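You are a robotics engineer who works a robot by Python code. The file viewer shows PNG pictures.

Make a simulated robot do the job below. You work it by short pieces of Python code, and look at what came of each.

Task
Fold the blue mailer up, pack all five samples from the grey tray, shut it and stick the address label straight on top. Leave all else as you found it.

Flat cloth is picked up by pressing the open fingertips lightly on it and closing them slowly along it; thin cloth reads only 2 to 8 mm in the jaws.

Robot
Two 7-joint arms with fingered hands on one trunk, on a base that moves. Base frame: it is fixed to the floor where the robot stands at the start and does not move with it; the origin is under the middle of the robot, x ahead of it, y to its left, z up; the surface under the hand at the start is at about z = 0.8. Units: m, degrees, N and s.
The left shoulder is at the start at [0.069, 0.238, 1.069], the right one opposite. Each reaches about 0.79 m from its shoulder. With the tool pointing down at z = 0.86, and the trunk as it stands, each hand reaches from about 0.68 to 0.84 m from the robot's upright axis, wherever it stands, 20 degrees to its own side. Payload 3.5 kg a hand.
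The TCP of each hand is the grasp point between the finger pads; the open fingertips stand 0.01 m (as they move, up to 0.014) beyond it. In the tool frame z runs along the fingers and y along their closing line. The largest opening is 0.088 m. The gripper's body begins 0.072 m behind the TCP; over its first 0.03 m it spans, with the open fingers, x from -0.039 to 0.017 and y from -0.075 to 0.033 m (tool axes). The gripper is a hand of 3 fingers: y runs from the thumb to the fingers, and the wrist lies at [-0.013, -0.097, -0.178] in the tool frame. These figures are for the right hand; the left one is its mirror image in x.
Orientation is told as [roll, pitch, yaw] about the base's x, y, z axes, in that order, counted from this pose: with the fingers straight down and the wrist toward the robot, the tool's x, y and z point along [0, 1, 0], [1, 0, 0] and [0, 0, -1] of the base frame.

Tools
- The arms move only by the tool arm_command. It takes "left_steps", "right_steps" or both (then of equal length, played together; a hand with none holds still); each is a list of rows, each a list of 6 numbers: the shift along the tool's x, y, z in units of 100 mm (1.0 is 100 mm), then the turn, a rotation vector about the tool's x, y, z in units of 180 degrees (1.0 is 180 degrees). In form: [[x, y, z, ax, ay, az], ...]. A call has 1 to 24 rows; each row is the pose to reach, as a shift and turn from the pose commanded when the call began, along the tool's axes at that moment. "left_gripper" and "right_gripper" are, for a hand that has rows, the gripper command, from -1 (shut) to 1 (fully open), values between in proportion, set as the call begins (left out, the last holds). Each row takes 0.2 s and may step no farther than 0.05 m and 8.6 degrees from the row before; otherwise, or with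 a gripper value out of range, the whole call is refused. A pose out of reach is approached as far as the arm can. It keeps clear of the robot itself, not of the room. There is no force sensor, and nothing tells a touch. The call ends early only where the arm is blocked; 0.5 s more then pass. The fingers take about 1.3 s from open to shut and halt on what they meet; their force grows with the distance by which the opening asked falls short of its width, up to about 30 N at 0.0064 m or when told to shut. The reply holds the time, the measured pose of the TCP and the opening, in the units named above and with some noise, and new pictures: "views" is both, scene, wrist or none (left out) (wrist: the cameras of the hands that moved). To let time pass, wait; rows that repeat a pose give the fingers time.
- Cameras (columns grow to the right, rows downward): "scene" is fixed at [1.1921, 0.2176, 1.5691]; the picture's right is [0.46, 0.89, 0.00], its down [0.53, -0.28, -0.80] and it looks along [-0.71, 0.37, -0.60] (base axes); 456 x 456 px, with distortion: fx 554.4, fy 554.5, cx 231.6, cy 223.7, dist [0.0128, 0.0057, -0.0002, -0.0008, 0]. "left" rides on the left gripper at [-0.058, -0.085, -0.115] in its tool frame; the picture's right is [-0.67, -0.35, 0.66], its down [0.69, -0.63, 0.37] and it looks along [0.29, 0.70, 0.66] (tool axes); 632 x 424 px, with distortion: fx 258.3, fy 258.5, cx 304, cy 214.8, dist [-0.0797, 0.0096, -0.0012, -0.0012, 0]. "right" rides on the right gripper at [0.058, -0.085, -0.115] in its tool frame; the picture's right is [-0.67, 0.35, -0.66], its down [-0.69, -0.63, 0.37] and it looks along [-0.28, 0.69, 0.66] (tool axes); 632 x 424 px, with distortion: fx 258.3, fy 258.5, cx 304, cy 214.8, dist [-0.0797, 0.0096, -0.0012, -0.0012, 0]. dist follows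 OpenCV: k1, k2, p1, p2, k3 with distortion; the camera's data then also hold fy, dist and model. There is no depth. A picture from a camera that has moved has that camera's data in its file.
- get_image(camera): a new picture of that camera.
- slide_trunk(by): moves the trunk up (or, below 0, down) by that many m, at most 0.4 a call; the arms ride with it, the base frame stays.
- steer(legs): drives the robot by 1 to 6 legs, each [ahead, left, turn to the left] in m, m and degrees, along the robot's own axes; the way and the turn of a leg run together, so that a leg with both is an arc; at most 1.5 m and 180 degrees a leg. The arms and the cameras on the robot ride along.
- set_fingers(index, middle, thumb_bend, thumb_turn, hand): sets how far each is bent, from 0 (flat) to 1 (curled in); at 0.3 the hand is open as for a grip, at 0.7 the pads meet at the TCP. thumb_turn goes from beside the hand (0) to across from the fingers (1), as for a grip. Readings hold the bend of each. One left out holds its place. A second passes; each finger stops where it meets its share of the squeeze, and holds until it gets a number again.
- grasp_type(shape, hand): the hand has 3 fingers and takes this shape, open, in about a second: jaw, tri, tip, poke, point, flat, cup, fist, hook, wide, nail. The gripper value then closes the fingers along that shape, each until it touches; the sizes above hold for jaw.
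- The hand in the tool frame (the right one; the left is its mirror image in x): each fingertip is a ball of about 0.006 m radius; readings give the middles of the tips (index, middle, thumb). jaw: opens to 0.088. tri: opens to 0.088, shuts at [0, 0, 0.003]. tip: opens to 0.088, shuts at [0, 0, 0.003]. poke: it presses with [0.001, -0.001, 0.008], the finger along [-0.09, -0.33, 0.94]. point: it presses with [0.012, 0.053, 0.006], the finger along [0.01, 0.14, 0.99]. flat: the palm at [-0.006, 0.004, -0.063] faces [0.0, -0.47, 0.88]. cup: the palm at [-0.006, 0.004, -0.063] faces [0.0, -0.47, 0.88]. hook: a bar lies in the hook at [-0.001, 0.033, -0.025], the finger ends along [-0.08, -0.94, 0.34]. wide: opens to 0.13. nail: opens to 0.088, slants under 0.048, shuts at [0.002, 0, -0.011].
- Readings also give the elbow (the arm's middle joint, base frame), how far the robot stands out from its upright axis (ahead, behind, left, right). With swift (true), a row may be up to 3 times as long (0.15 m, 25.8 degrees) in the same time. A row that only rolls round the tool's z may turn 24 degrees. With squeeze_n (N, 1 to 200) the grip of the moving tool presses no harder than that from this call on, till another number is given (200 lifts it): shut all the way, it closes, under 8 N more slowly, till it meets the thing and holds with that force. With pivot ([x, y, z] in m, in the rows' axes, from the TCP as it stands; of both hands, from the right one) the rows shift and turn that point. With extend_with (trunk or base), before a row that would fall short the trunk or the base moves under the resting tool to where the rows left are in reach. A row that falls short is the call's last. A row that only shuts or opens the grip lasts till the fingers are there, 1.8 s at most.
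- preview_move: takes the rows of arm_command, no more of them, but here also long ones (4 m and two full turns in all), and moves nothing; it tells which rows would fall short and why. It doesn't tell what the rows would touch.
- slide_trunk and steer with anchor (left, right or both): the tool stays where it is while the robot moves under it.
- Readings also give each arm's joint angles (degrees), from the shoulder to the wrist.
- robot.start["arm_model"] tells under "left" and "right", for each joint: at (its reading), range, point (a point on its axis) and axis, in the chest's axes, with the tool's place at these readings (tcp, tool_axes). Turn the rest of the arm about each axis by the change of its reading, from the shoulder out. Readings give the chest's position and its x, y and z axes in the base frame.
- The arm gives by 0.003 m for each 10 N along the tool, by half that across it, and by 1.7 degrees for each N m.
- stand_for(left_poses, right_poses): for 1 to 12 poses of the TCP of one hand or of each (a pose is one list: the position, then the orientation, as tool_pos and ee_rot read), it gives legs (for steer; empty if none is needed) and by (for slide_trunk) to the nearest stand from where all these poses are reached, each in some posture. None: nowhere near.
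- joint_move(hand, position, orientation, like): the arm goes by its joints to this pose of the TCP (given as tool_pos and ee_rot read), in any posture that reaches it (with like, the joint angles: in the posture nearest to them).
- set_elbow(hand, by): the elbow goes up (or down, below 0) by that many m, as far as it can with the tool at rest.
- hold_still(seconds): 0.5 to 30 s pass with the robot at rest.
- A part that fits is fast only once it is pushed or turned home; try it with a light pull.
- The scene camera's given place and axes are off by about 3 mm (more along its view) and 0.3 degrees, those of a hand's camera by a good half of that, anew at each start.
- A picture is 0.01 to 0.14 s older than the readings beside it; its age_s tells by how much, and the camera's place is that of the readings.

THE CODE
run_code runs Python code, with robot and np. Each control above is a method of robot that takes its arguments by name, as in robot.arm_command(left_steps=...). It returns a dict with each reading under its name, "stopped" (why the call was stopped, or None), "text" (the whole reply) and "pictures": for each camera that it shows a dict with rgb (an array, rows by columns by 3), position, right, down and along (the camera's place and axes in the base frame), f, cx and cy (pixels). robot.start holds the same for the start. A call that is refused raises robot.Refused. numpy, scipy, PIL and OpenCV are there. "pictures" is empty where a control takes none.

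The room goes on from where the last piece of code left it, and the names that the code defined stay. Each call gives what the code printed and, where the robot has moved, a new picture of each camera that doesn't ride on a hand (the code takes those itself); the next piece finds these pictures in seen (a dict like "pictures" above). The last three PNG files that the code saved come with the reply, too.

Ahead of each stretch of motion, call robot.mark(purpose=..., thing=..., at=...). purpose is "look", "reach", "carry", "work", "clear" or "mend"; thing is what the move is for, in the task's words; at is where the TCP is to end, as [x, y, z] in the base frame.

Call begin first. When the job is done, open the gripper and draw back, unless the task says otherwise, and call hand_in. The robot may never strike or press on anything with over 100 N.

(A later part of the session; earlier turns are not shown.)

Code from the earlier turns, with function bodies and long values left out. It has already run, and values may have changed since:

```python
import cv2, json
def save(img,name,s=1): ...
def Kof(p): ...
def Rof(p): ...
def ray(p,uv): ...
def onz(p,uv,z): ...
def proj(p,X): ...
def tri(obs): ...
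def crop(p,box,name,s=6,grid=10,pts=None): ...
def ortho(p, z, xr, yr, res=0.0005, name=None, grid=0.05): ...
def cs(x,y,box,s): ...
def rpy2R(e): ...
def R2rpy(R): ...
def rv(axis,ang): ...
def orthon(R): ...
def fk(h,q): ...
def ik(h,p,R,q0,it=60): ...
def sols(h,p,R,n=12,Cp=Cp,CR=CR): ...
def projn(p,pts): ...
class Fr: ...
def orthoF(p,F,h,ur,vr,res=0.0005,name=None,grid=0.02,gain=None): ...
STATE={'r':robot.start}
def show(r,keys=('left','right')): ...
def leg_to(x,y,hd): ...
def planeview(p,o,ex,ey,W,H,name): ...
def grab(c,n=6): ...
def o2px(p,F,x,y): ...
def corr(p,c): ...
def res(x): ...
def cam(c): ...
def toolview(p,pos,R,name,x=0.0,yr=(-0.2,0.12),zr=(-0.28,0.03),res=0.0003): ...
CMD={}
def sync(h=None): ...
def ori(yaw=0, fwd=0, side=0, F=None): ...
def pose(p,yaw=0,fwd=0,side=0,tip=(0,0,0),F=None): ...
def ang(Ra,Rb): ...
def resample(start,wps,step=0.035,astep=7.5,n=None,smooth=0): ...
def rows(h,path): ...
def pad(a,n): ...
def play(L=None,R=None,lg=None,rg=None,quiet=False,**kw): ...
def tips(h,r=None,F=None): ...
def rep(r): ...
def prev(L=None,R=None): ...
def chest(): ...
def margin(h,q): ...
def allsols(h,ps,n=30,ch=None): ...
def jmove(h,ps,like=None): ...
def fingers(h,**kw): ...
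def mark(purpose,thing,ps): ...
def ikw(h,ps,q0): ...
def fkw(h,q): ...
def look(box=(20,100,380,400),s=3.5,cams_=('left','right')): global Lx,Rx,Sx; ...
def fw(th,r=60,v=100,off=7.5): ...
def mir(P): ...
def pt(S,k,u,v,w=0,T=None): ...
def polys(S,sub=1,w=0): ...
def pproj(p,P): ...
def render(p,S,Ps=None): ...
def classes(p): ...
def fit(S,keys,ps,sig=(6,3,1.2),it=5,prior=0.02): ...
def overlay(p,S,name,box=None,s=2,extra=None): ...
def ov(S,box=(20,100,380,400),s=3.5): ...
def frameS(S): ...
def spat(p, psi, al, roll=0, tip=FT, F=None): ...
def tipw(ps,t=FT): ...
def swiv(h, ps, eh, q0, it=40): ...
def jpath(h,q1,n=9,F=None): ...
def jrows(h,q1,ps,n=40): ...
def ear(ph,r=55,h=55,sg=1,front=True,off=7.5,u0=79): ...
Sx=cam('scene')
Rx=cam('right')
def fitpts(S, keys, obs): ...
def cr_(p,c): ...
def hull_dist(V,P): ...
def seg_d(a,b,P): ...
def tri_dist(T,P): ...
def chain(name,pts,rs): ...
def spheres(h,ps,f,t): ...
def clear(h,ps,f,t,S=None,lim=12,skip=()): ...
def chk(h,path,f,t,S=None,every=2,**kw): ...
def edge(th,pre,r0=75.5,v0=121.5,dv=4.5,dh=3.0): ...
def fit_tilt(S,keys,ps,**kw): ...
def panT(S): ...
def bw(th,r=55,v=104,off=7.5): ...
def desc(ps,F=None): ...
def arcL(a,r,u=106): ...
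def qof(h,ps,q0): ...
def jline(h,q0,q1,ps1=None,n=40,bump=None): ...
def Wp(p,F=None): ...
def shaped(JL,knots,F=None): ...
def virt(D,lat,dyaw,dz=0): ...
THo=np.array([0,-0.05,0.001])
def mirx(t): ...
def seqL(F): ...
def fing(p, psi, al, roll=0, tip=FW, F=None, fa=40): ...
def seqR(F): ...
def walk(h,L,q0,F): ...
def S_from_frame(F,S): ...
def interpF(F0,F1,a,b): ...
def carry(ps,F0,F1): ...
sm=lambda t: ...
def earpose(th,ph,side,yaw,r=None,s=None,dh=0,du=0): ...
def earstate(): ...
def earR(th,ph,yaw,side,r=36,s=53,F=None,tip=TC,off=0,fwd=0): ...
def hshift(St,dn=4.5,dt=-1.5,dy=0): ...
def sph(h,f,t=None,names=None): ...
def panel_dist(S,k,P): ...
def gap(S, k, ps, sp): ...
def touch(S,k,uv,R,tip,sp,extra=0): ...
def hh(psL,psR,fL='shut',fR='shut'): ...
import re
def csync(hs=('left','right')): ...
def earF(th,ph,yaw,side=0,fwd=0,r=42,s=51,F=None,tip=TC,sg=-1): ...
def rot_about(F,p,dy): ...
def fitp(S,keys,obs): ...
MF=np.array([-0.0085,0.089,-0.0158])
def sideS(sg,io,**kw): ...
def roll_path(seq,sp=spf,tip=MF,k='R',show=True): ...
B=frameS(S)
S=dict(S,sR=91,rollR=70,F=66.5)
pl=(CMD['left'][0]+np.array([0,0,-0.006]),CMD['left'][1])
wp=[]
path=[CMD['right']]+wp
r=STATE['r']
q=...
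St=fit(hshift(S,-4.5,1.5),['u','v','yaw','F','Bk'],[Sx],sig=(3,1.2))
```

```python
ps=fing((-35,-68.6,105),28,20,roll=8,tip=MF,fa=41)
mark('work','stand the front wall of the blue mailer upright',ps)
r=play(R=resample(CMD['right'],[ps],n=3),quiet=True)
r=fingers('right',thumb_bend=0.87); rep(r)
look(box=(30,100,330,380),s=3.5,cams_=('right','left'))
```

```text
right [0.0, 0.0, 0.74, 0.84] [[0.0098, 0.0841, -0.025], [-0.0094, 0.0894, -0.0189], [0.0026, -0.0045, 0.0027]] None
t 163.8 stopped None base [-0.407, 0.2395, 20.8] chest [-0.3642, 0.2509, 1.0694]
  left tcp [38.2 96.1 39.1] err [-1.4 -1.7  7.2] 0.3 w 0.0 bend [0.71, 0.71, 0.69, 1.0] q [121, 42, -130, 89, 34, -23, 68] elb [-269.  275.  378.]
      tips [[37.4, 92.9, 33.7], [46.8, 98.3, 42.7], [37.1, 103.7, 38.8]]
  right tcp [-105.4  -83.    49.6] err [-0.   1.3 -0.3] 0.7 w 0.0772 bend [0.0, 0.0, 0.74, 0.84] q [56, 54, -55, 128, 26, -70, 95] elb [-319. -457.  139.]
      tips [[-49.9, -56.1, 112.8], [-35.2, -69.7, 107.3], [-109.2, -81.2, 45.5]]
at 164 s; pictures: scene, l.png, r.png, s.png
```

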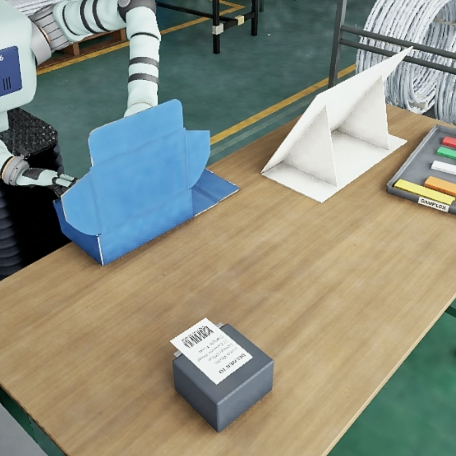

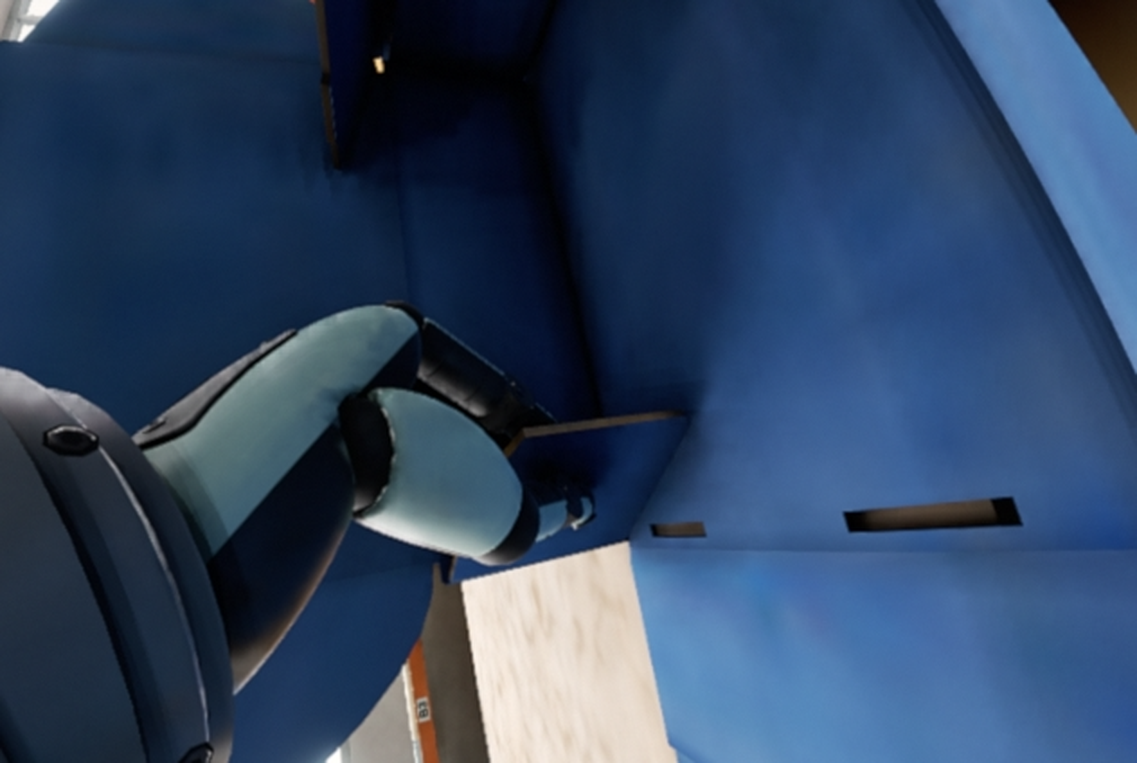

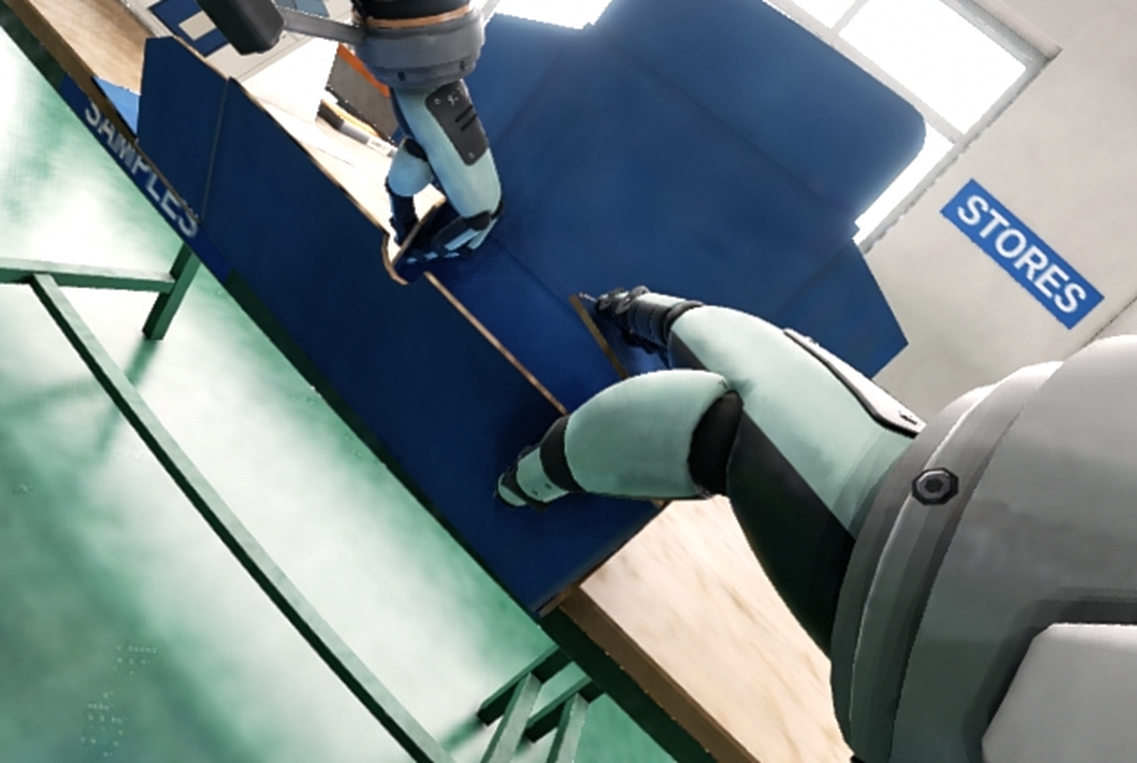

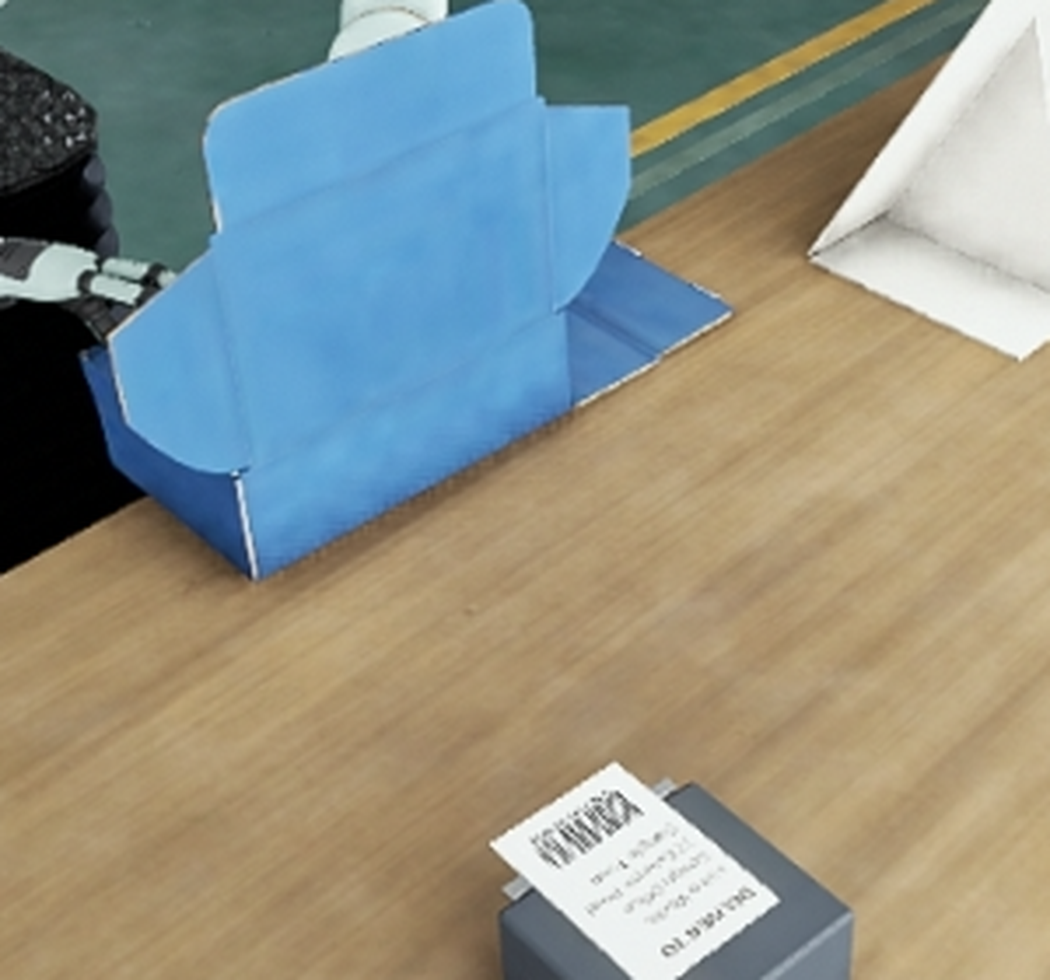

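```python
g=robot.get_image(camera='right'); print(g['text'][:1500])
S1=fitp(S,['F'],[(Rx,'F',(-157,121.5),np.array([233,76])/1.8),(Rx,'F',(-157,-10),np.array([428,273])/1.8),(Rx,'eFL',(-138,197),np.array([146,38])/1.8)])
overlay(Rx,S1,'r.png',s=1.8,extra=[B.w(np.array(t)/1000) for t in tips('right')])
```

```text
taken
{'F': np.float64(71.7)} [-1.  -1.2  0.1 -2.2  1.3 -0.9]
at 164 s; pictures: r.png
```

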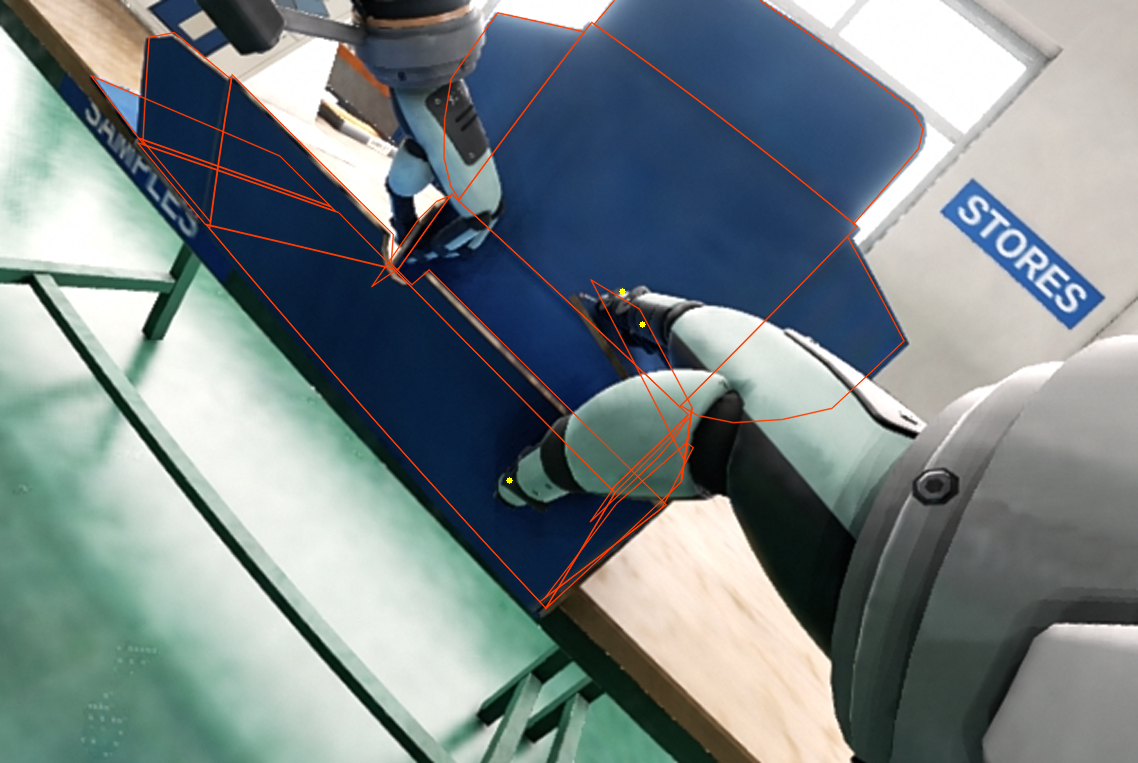

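```python
ps=fing((-34,-68.6,106),38,19,roll=8,tip=MF,fa=41)
mark('work','stand the front wall of the blue mailer upright',ps)
r=play(R=resample(CMD['right'],[ps],n=3),squeeze_n=200)
look(box=(30,100,330,380),s=3.5,cams_=('right',))
overlay(Rx,S1,'l.png',s=1.8,extra=[B.w(np.array(t)/1000) for t in tips('right')])
print(r['right_fingertips'])
```

```text
t 165.6 stopped None base [-0.407, 0.2395, 20.8] chest [-0.3644, 0.251, 1.0694]
  left tcp [38.  96.3 39. ] err [-1.5 -1.5  7.1] 0.3 w 0.0 bend [0.71, 0.71, 0.69, 1.0] q [121, 42, -130, 89, 34, -23, 68] elb [-269.  275.  378.]
      tips [[37.2, 93.2, 33.6], [46.7, 98.5, 42.6], [37.5, 104.7, 38.8]]
  right tcp [-99.4 -94.   48.5] err [ 0.5  1.7 -1.1] 0.9 w 0.0754 bend [0.0, 0.0, 0.79, 0.93] q [56, 62, -56, 125, 24, -48, 84] elb [-331. -485.  166.]
      tips [[-50.9, -58.6, 109.1], [-33.1, -68.5, 106.6], [-99.8, -99.4, 44.9]]
[[0.0093, 0.0821, -0.0211], [-0.0093, 0.0897, -0.0167], [-0.0047, -0.0045, 0.0008]]
at 166 s; pictures: scene, r.png, s.png, l.png
```

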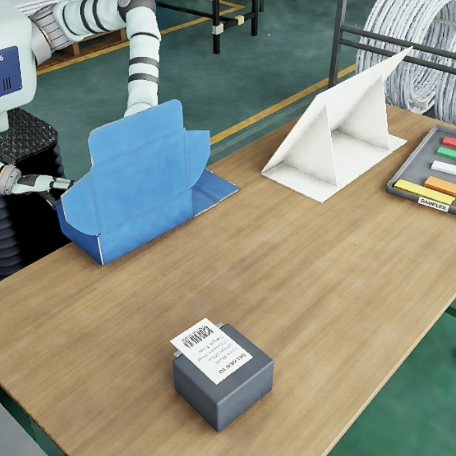

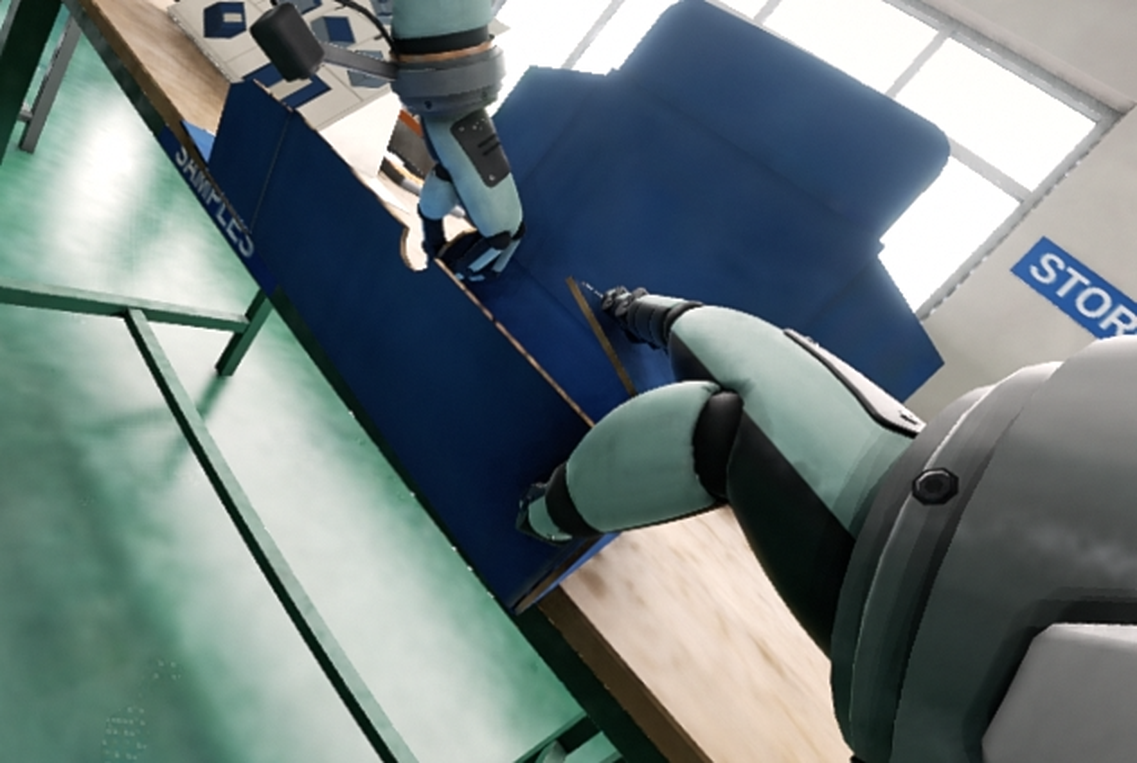

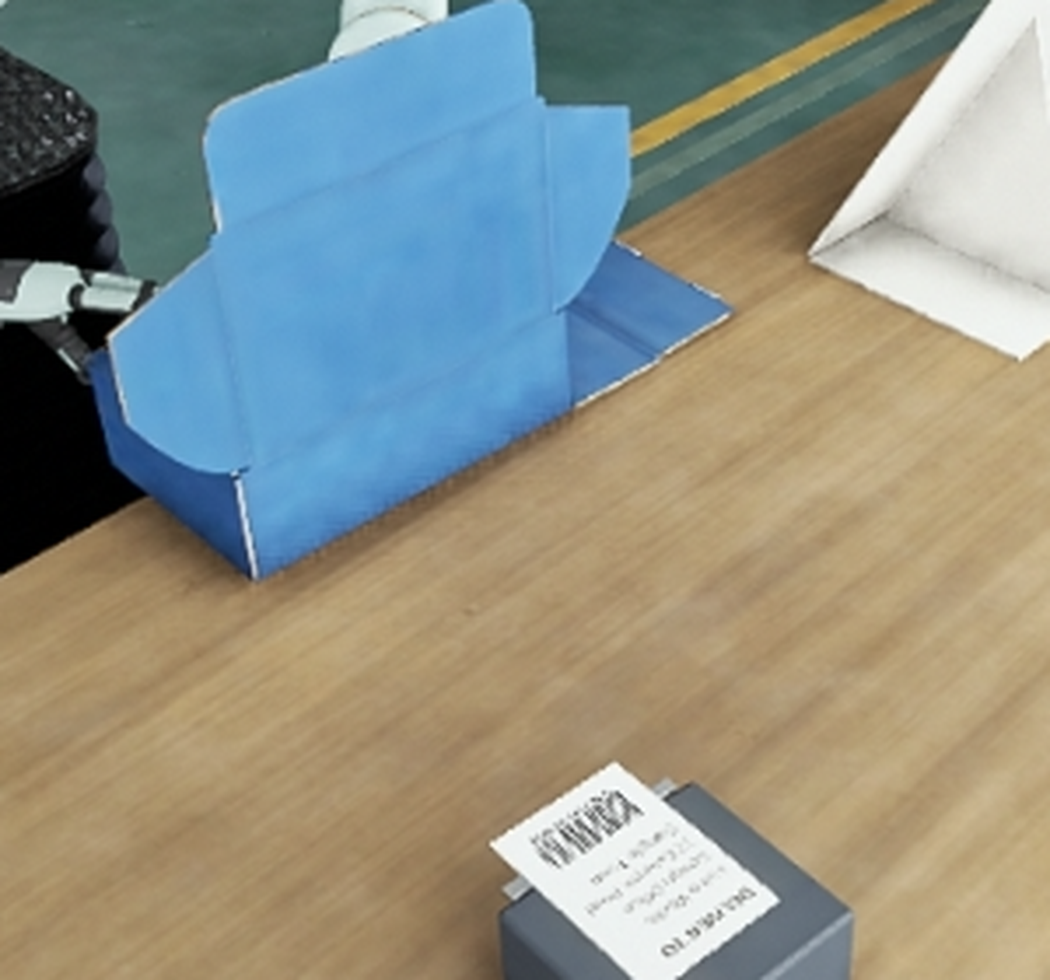

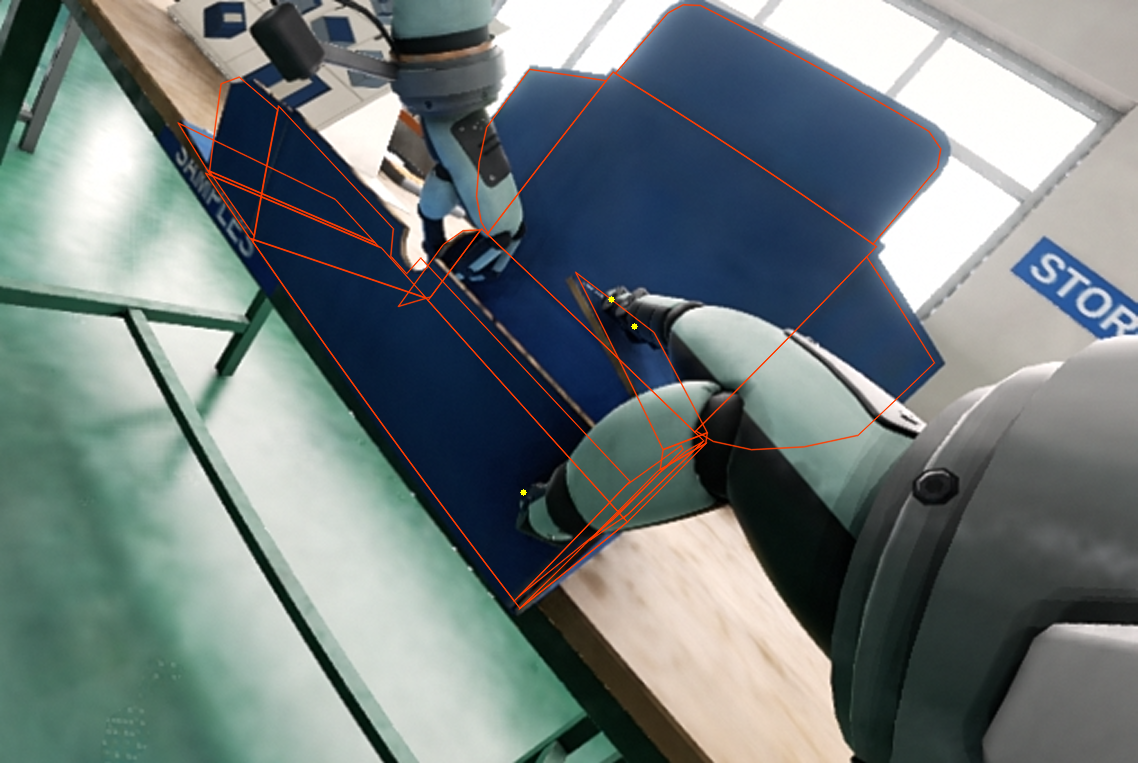

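```python
S1=fitp(S,['F'],[(Rx,'F',(-157,121.5),np.array([293,112])/1.8),(Rx,'F',(-157,-10),np.array([440,260])/1.8),(Rx,'eFL',(-138,197),np.array([232,83])/1.8)])
mark('work','fold the right inner wall of the blue mailer over the ears',CMD['right'])
r=fingers('right',index=0.17,middle=0.17); rep(r)
look(box=(30,100,330,380),s=3.5,cams_=('right','left'))
```

```text
{'F': np.float64(78.3)} [ 1.1 -0.9 -1.4 -0.6  0.2  2. ]
right [0.23, 0.17, 0.5, 1.0] [[0.0063, 0.0593, -0.0019], [-0.0094, 0.0692, -0.0012], [-0.0037, -0.0108, -0.0057]] None
t 167.0 stopped None base [-0.4069, 0.2395, 20.8] chest [-0.3641, 0.251, 1.0694]
  left tcp [38.2 96.1 39. ] err [-1.4 -1.7  7.1] 0.3 w 0.0 bend [0.71, 0.71, 0.69, 1.0] q [121, 42, -130, 89, 34, -23, 68] elb [-269.  275.  378.]
      tips [[37.4, 92.9, 33.6], [46.8, 98.3, 42.6], [37.7, 104.4, 38.8]]
  right tcp [-98.9 -94.2  48.3] err [ 0.9  1.4 -1.3] 0.9 w 0.0559 bend [0.23, 0.17, 0.5, 1.0] q [56, 62, -56, 125, 25, -48, 84] elb [-331. -485.  166.]
      tips [[-58.9, -63.9, 80.5], [-42.3, -71.9, 82.6], [-106.8, -104.2, 47.2]]
at 167 s; pictures: scene, l.png, r.png, s.png
```

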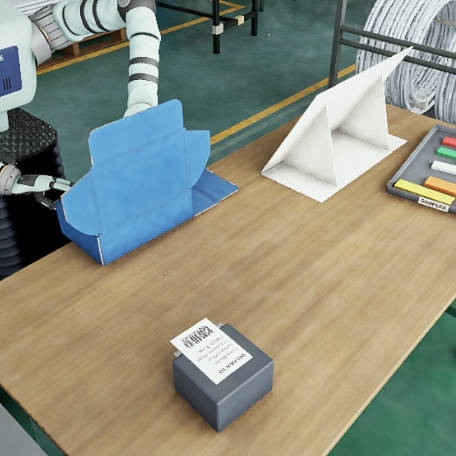

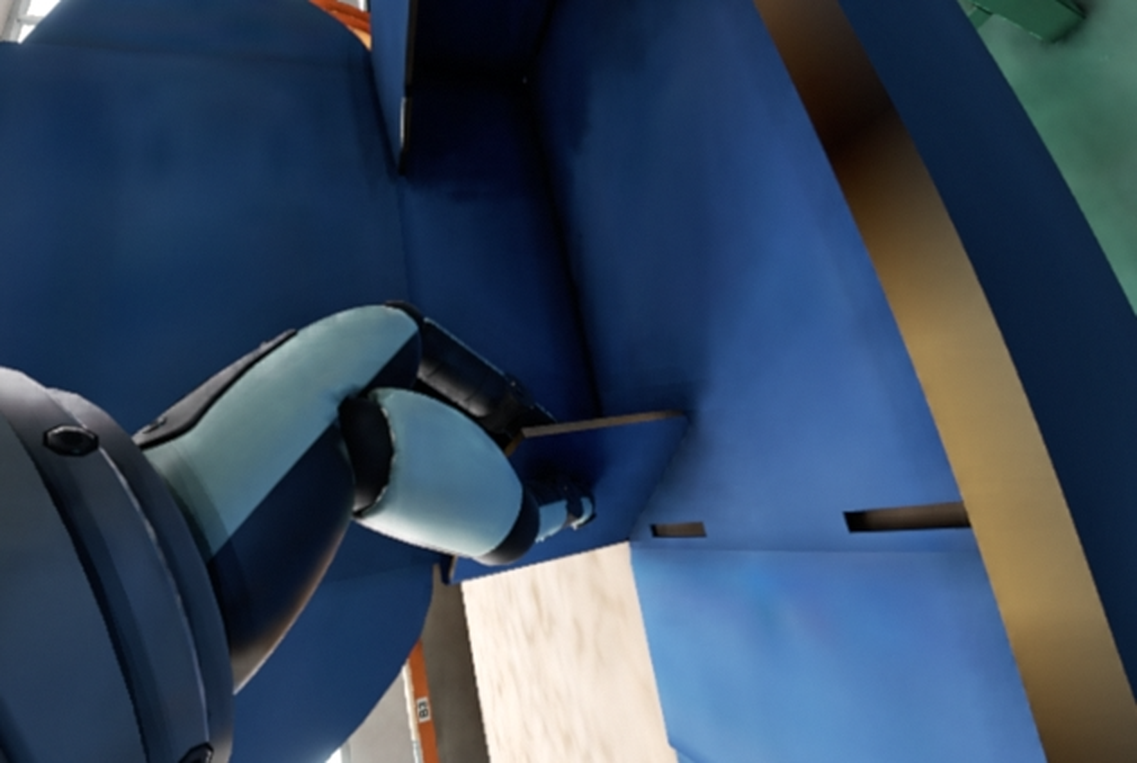

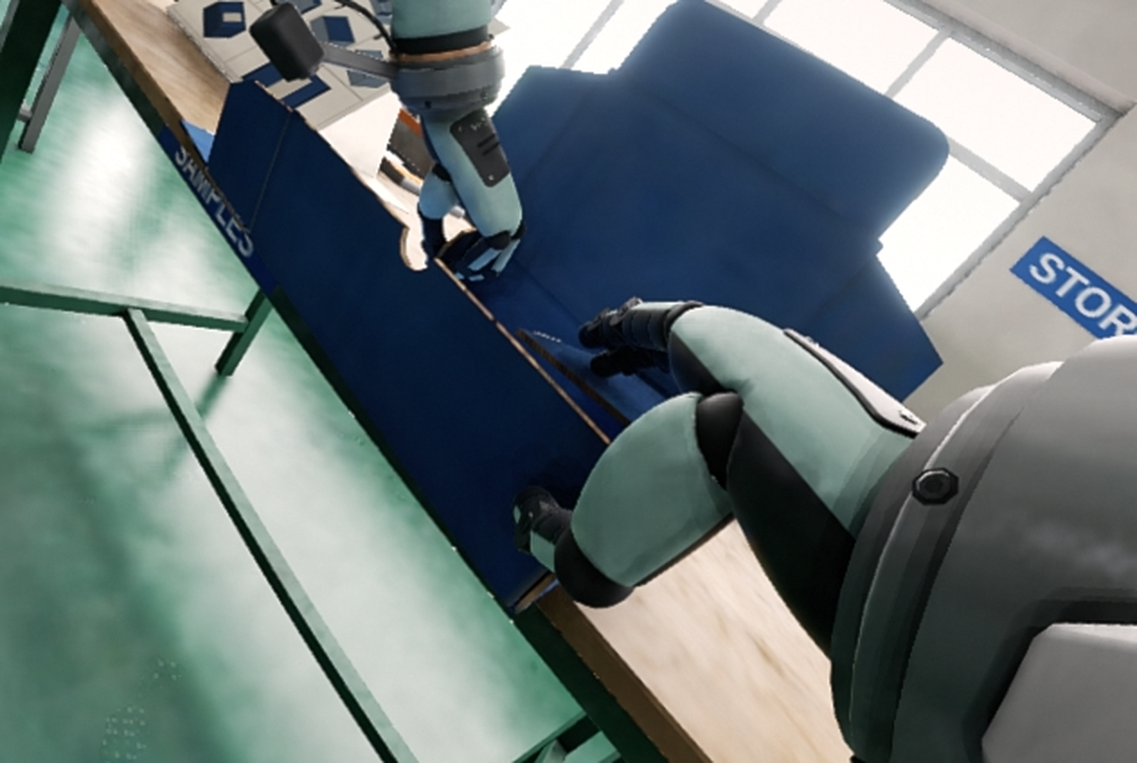

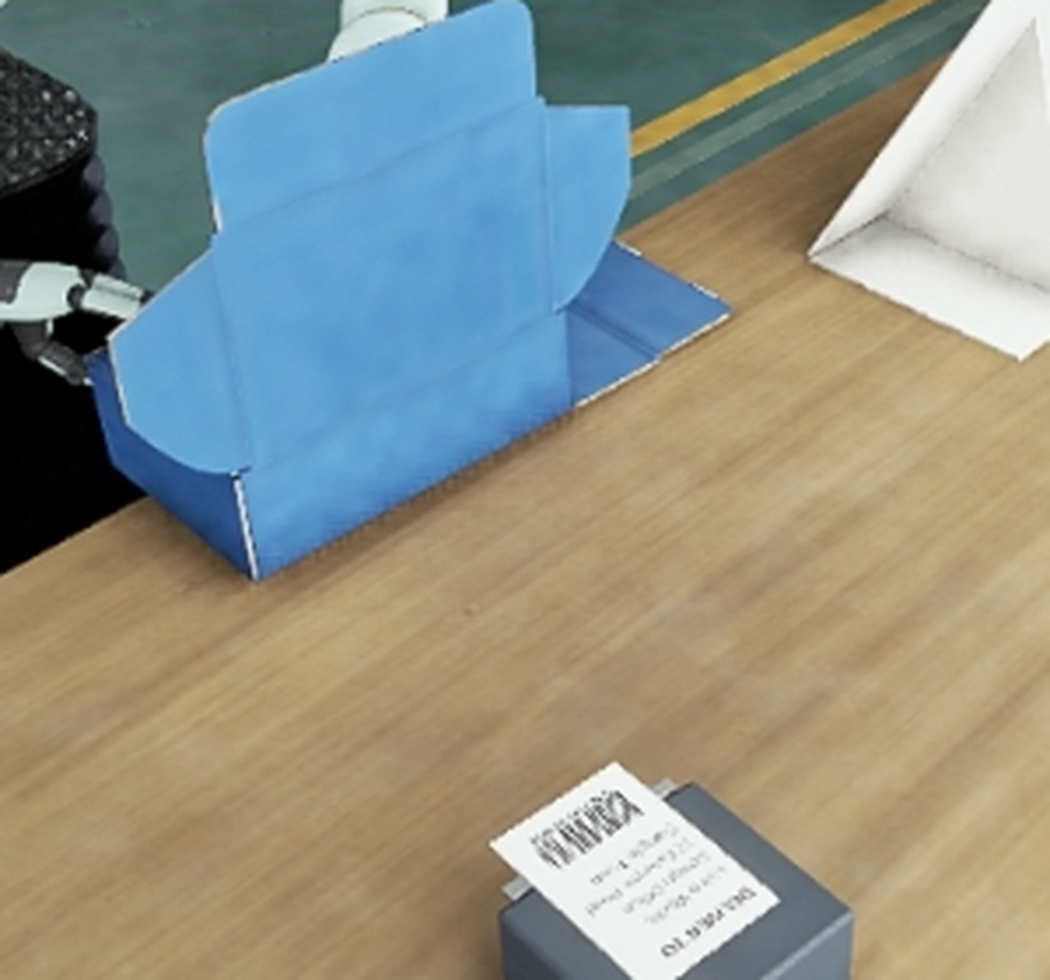

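```python
print('left cam',(B.l(np.array(Lx['position']))*1000).round(1),'along',(B.R.T@np.array(Lx['along'])).round(2),'right',(B.R.T@np.array(Lx['right'])).round(2))
for th in (72,79,85,90):
    print(th,(B.l(pt(dict(S,F=th),'F',-157,121.5))*1000).round(1), clear('left',CMD['left'],'shut','shut',dict(S,F=th),lim=20,skip=('eBL',)))
S2=fitp(dict(S,F=79,rollR=93,sR=90),['F'],[(Rx,'F',(-157,121.5),np.array([293,112])/1.8),(Rx,'F',(-157,-10),np.array([440,260])/1.8),(Rx,'eFL',(-138,197),np.array([232,83])/1.8)])
overlay(Rx,S2,'r.png',box=(230,130,420,360),s=5,extra=[B.w(np.array(t)/1000) for t in tips('right')])
overlay(Lx,S2,'l.png',s=1.8)
save(Rx['rgb'][0:120,90:300],'s.png',5)
```

```text
left cam [-102.6  105.9   94.3] along [ 0.9  -0.26 -0.35] right [-0.31  0.19 -0.93]
72 [-103.1  121.5   75.7] base:idxtip 18 | F:cam 2 | Bk:mid 20 | eFL:cam 8
79 [-93.9 121.5  78.1] base:idxtip 18 | F:cam 6 | Bk:mid 20 | eFL:cam 10
85 [-85.8 121.5  79.2] base:idxtip 18 | F:cam 12 | Bk:mid 20 | eFL:cam 15
90 [-79.  121.5  79.5] base:idxtip 18 | F:cam 18 | Bk:mid 20
{'F': np.float64(78.6)} [ 1.2 -0.9 -1.4 -0.8  0.2  2. ]
at 167 s; pictures: r.png, l.png, s.png
```

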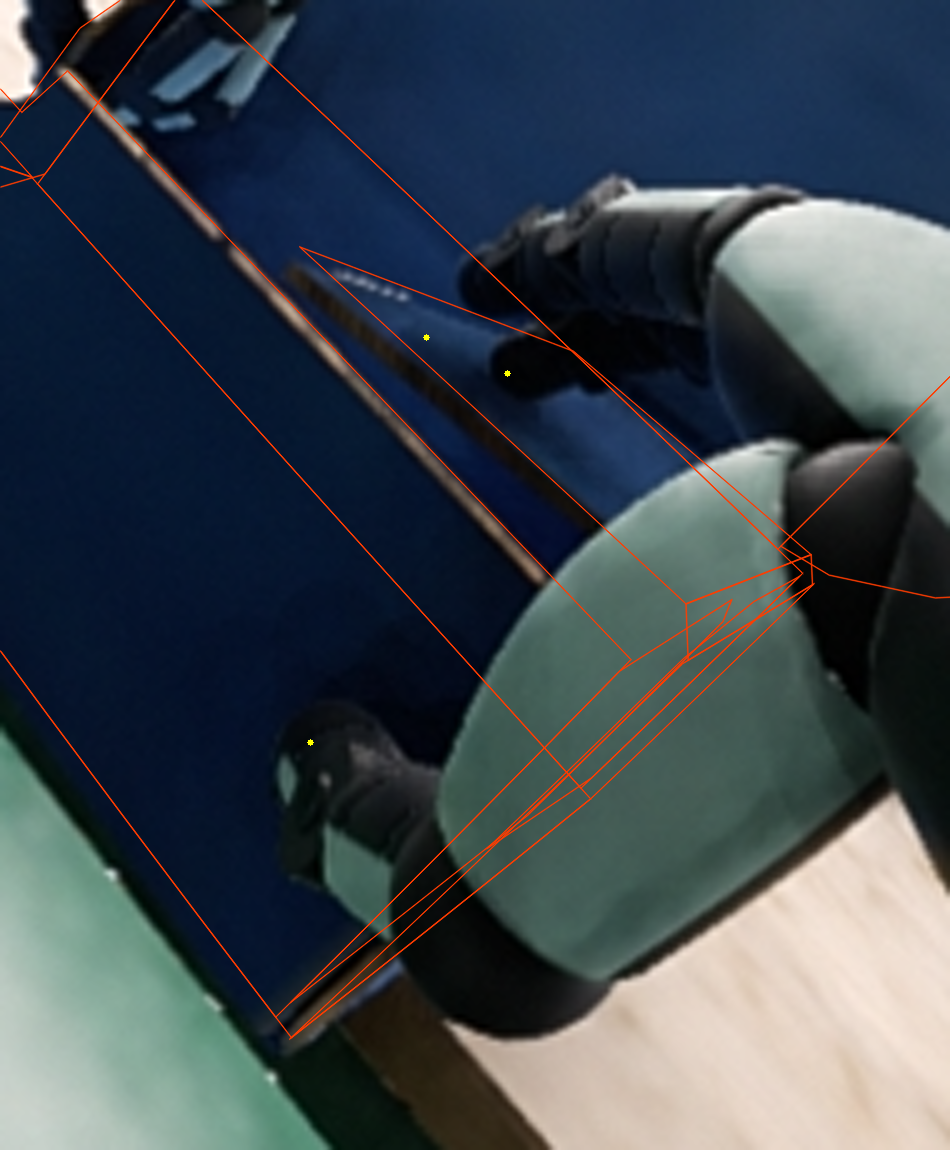

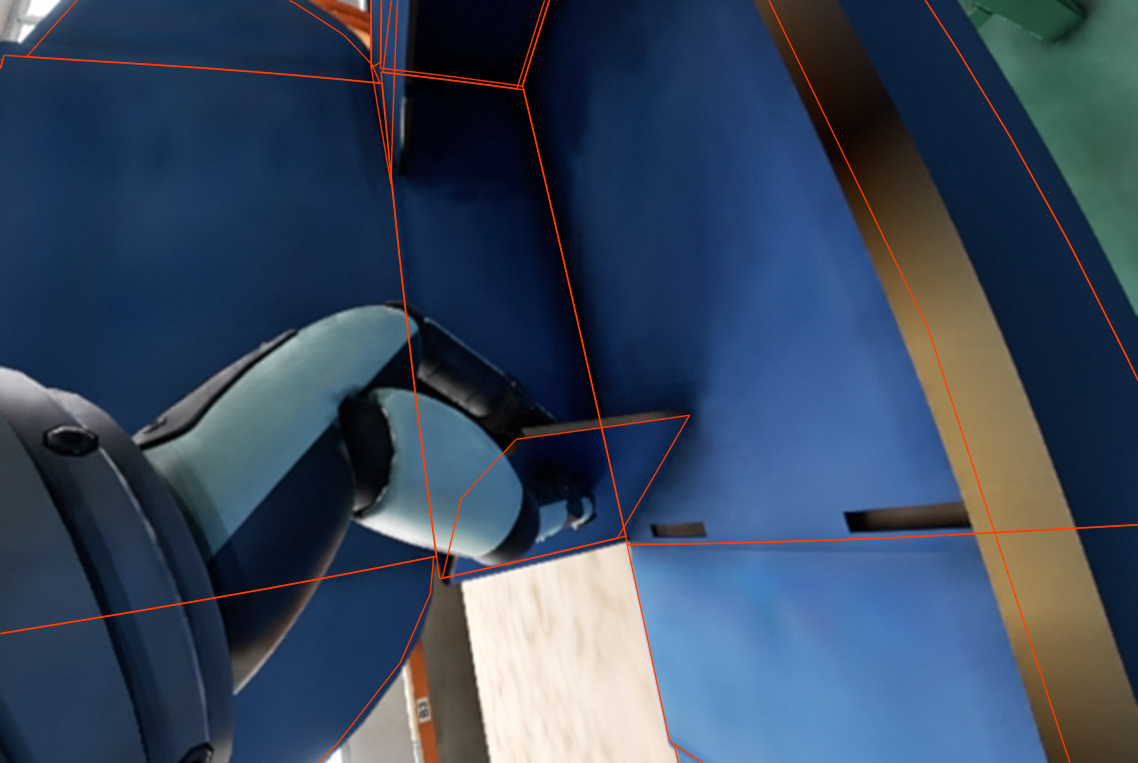

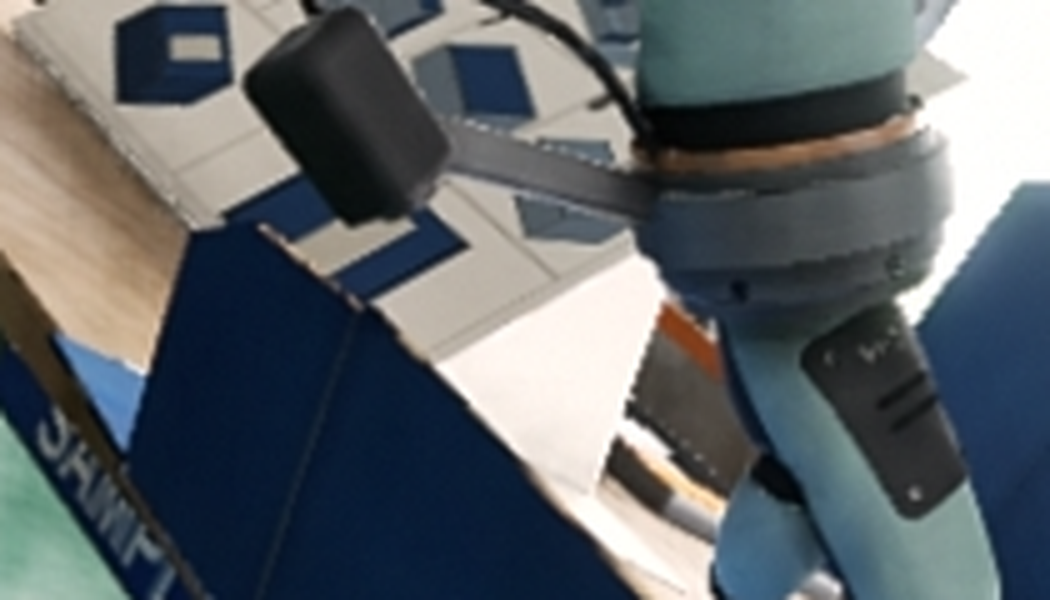

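```python
def ptips(h):
    t=robot.preview_move(**{h+'_steps':[[0,0,0,0,0,0]]})['text']
    m=re.search(h+r' fingertips at the last pose[^:]*: (\[\[.*?\]\])',t); P=np.array(json.loads(m.group(1)))
    return P
P=ptips('right'); print((B.l(P)*1000).round(1)); print(((P-CMD['right'][0])@CMD['right'][1]*1000).round(1))
print(robot.preview_move(right_steps=[[0,0,0,0,0,0]]).keys())
print(desc(CMD['right']))
```

```text
[[ -54.8  -61.9   94. ]
 [ -43.3  -71.9   85. ]
 [-107.8 -105.8   49. ]]
[[  7.3  70.6 -10. ]
 [ -8.6  70.2  -2.2]
 [ -3.7 -10.8  -6. ]]
dict_keys(['stopped', 'text', 'every row is in reach', 'right fingertips at the last pose, as now bent (base frame)', 'pictures'])
([-100.0, -96.0, 50.0], [[-0.57, 0.81, 0.13], [0.75, 0.45, 0.49], [0.34, 0.38, -0.86]])
at 167 s; pictures: scene
```

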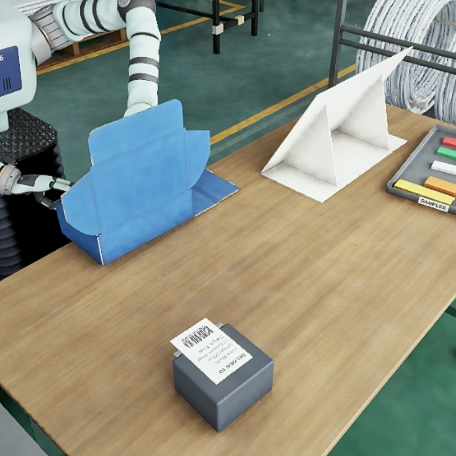

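```python
ps=(CMD['right'][0]+B.R@np.array([0.010,0.002,0.0]),CMD['right'][1])
mark('work','stand the front wall of the blue mailer upright',ps)
r=fingers('right',thumb_bend=0.9,thumb_turn=1.0)
r=play(R=resample(CMD['right'],[ps],n=3))
look(box=(30,100,330,380),s=3.5,cams_=('right','left'))
St=fit(hshift(S2,-4.5,1.5),['u','v','yaw','F'],[Sx],sig=(3,1.2))
```

```text
right [0.18, 0.16, 0.98, 0.78] [[0.0068, 0.0641, -0.0056], [-0.0088, 0.0686, -0.0019], [0.0086, 0.0199, -0.0167]] None
t 169.9 stopped None base [-0.407, 0.2395, 20.8] chest [-0.3645, 0.2508, 1.0694]
  left tcp [38.2 96.3 39. ] err [-1.3 -1.5  7.1] 0.3 w 0.0 bend [0.71, 0.71, 0.69, 1.0] q [121, 42, -130, 88, 34, -23, 68] elb [-269.  271.  376.]
      tips [[37.4, 93.1, 33.6], [46.9, 98.5, 42.6], [37.7, 104.6, 38.8]]
  right tcp [-89.6 -92.9  50.1] err [0.3 0.7 0.5] 0.8 w 0.0425 bend [0.18, 0.17, 0.93, 0.75] q [57, 61, -56, 123, 25, -47, 83] elb [-325. -483.  166.]
      tips [[-47.7, -61.4, 88.0], [-34.3, -70.3, 84.2], [-91.5, -83.9, 60.3]]
{'u': -110.1, 'v': 16.7, 'yaw': -24.4, 'F': 76.6, 'h': 0.0, 'rx': 0.0, 'ry': 0.0, 'Bk': 90.0, 'eFL': 0.0, 'eFR': 90.0, 'eBL': 118.0, 'lid': 0.0, 'eBR': 90.9, 'sR': 90.0, 'rollR': 93.0} 13
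at 170 s; pictures: scene, l.png, r.png, s.png
```

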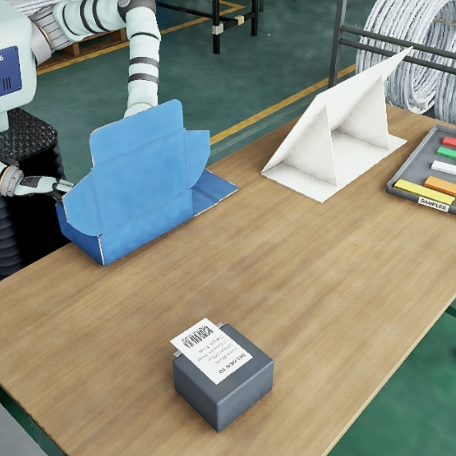

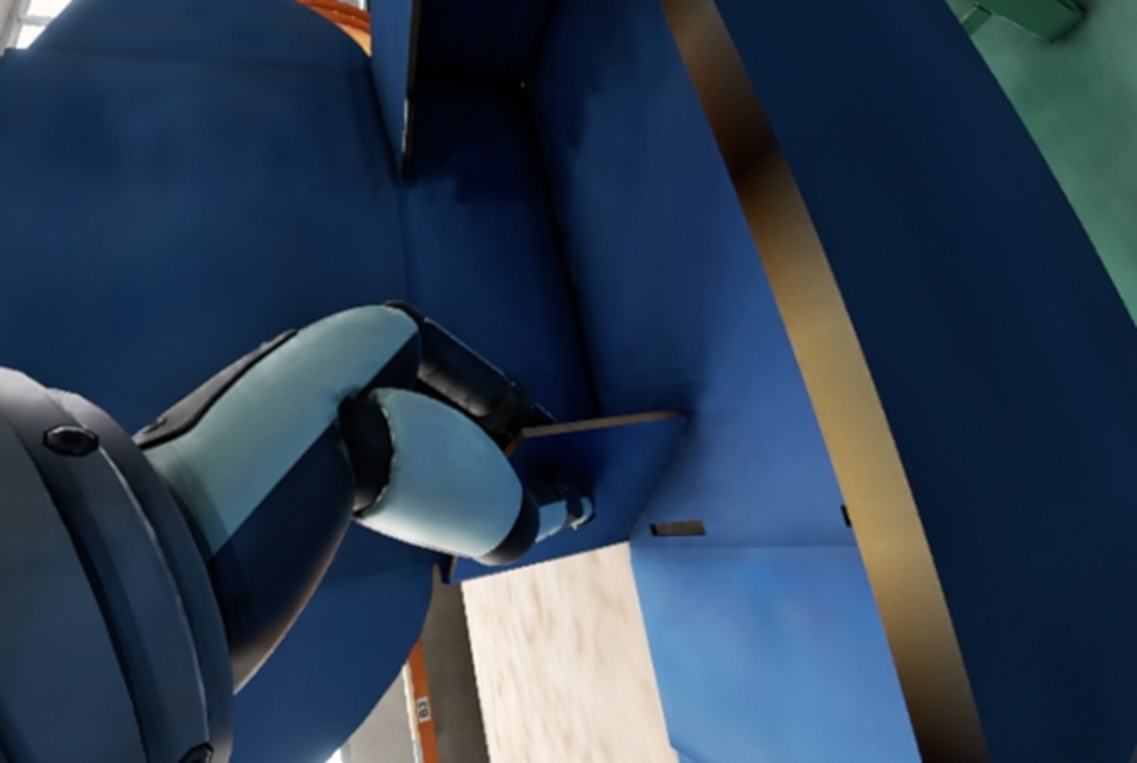

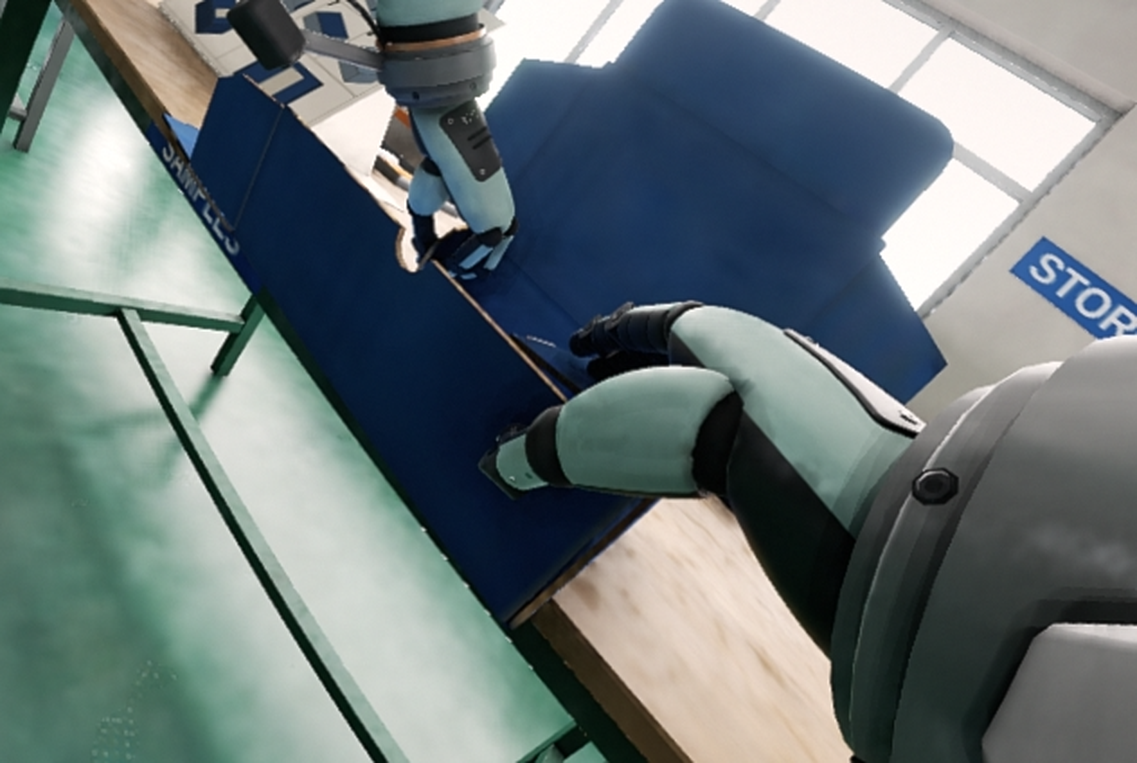

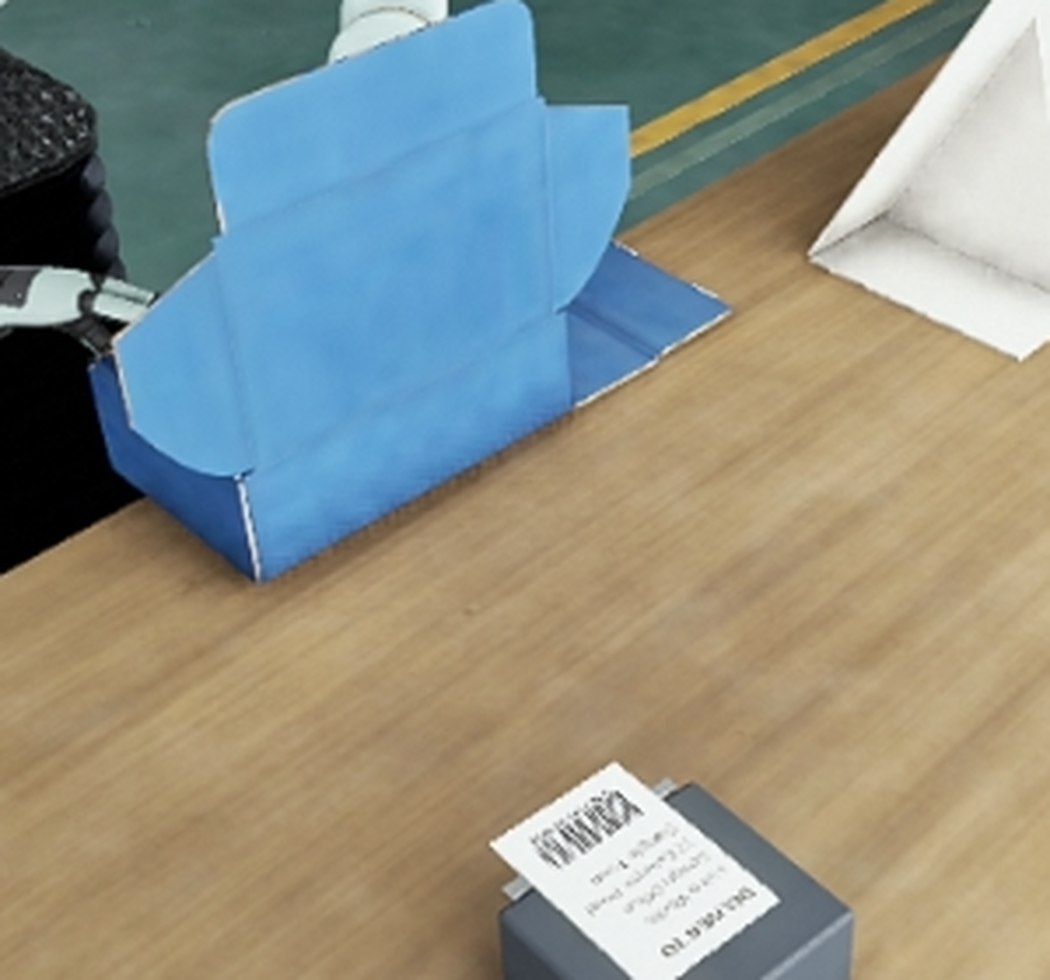

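```python
S=dict(hshift(St),F=84,rollR=97,sR=90); B=frameS(S)
S=fitp(S,['F'],[(Rx,'F',(-157,121.5),np.array([284,107])/1.8),(Rx,'F',(-157,-10),np.array([437,260])/1.8),(Rx,'eFL',(-138,197),np.array([220,78])/1.8)])
overlay(Rx,S,'r.png',s=1.8,extra=ptips('right'))
overlay(Lx,S,'l.png',s=1.8)
print((B.l(ptips('right'))*1000).round(1), STATE['r']['right_fingertips'])
```

```text
{'F': np.float64(80.4)} [ 1.2 -1.2 -1.   0.1 -0.   0.9]
[[-50.3 -59.1  87. ]
 [-36.7 -68.9  83. ]
 [-97.5 -80.1  57. ]] [[0.0068, 0.0641, -0.0056], [-0.0086, 0.0682, -0.0013], [0.0098, 0.0077, -0.0058]]
at 170 s; pictures: scene, r.png, l.png
```

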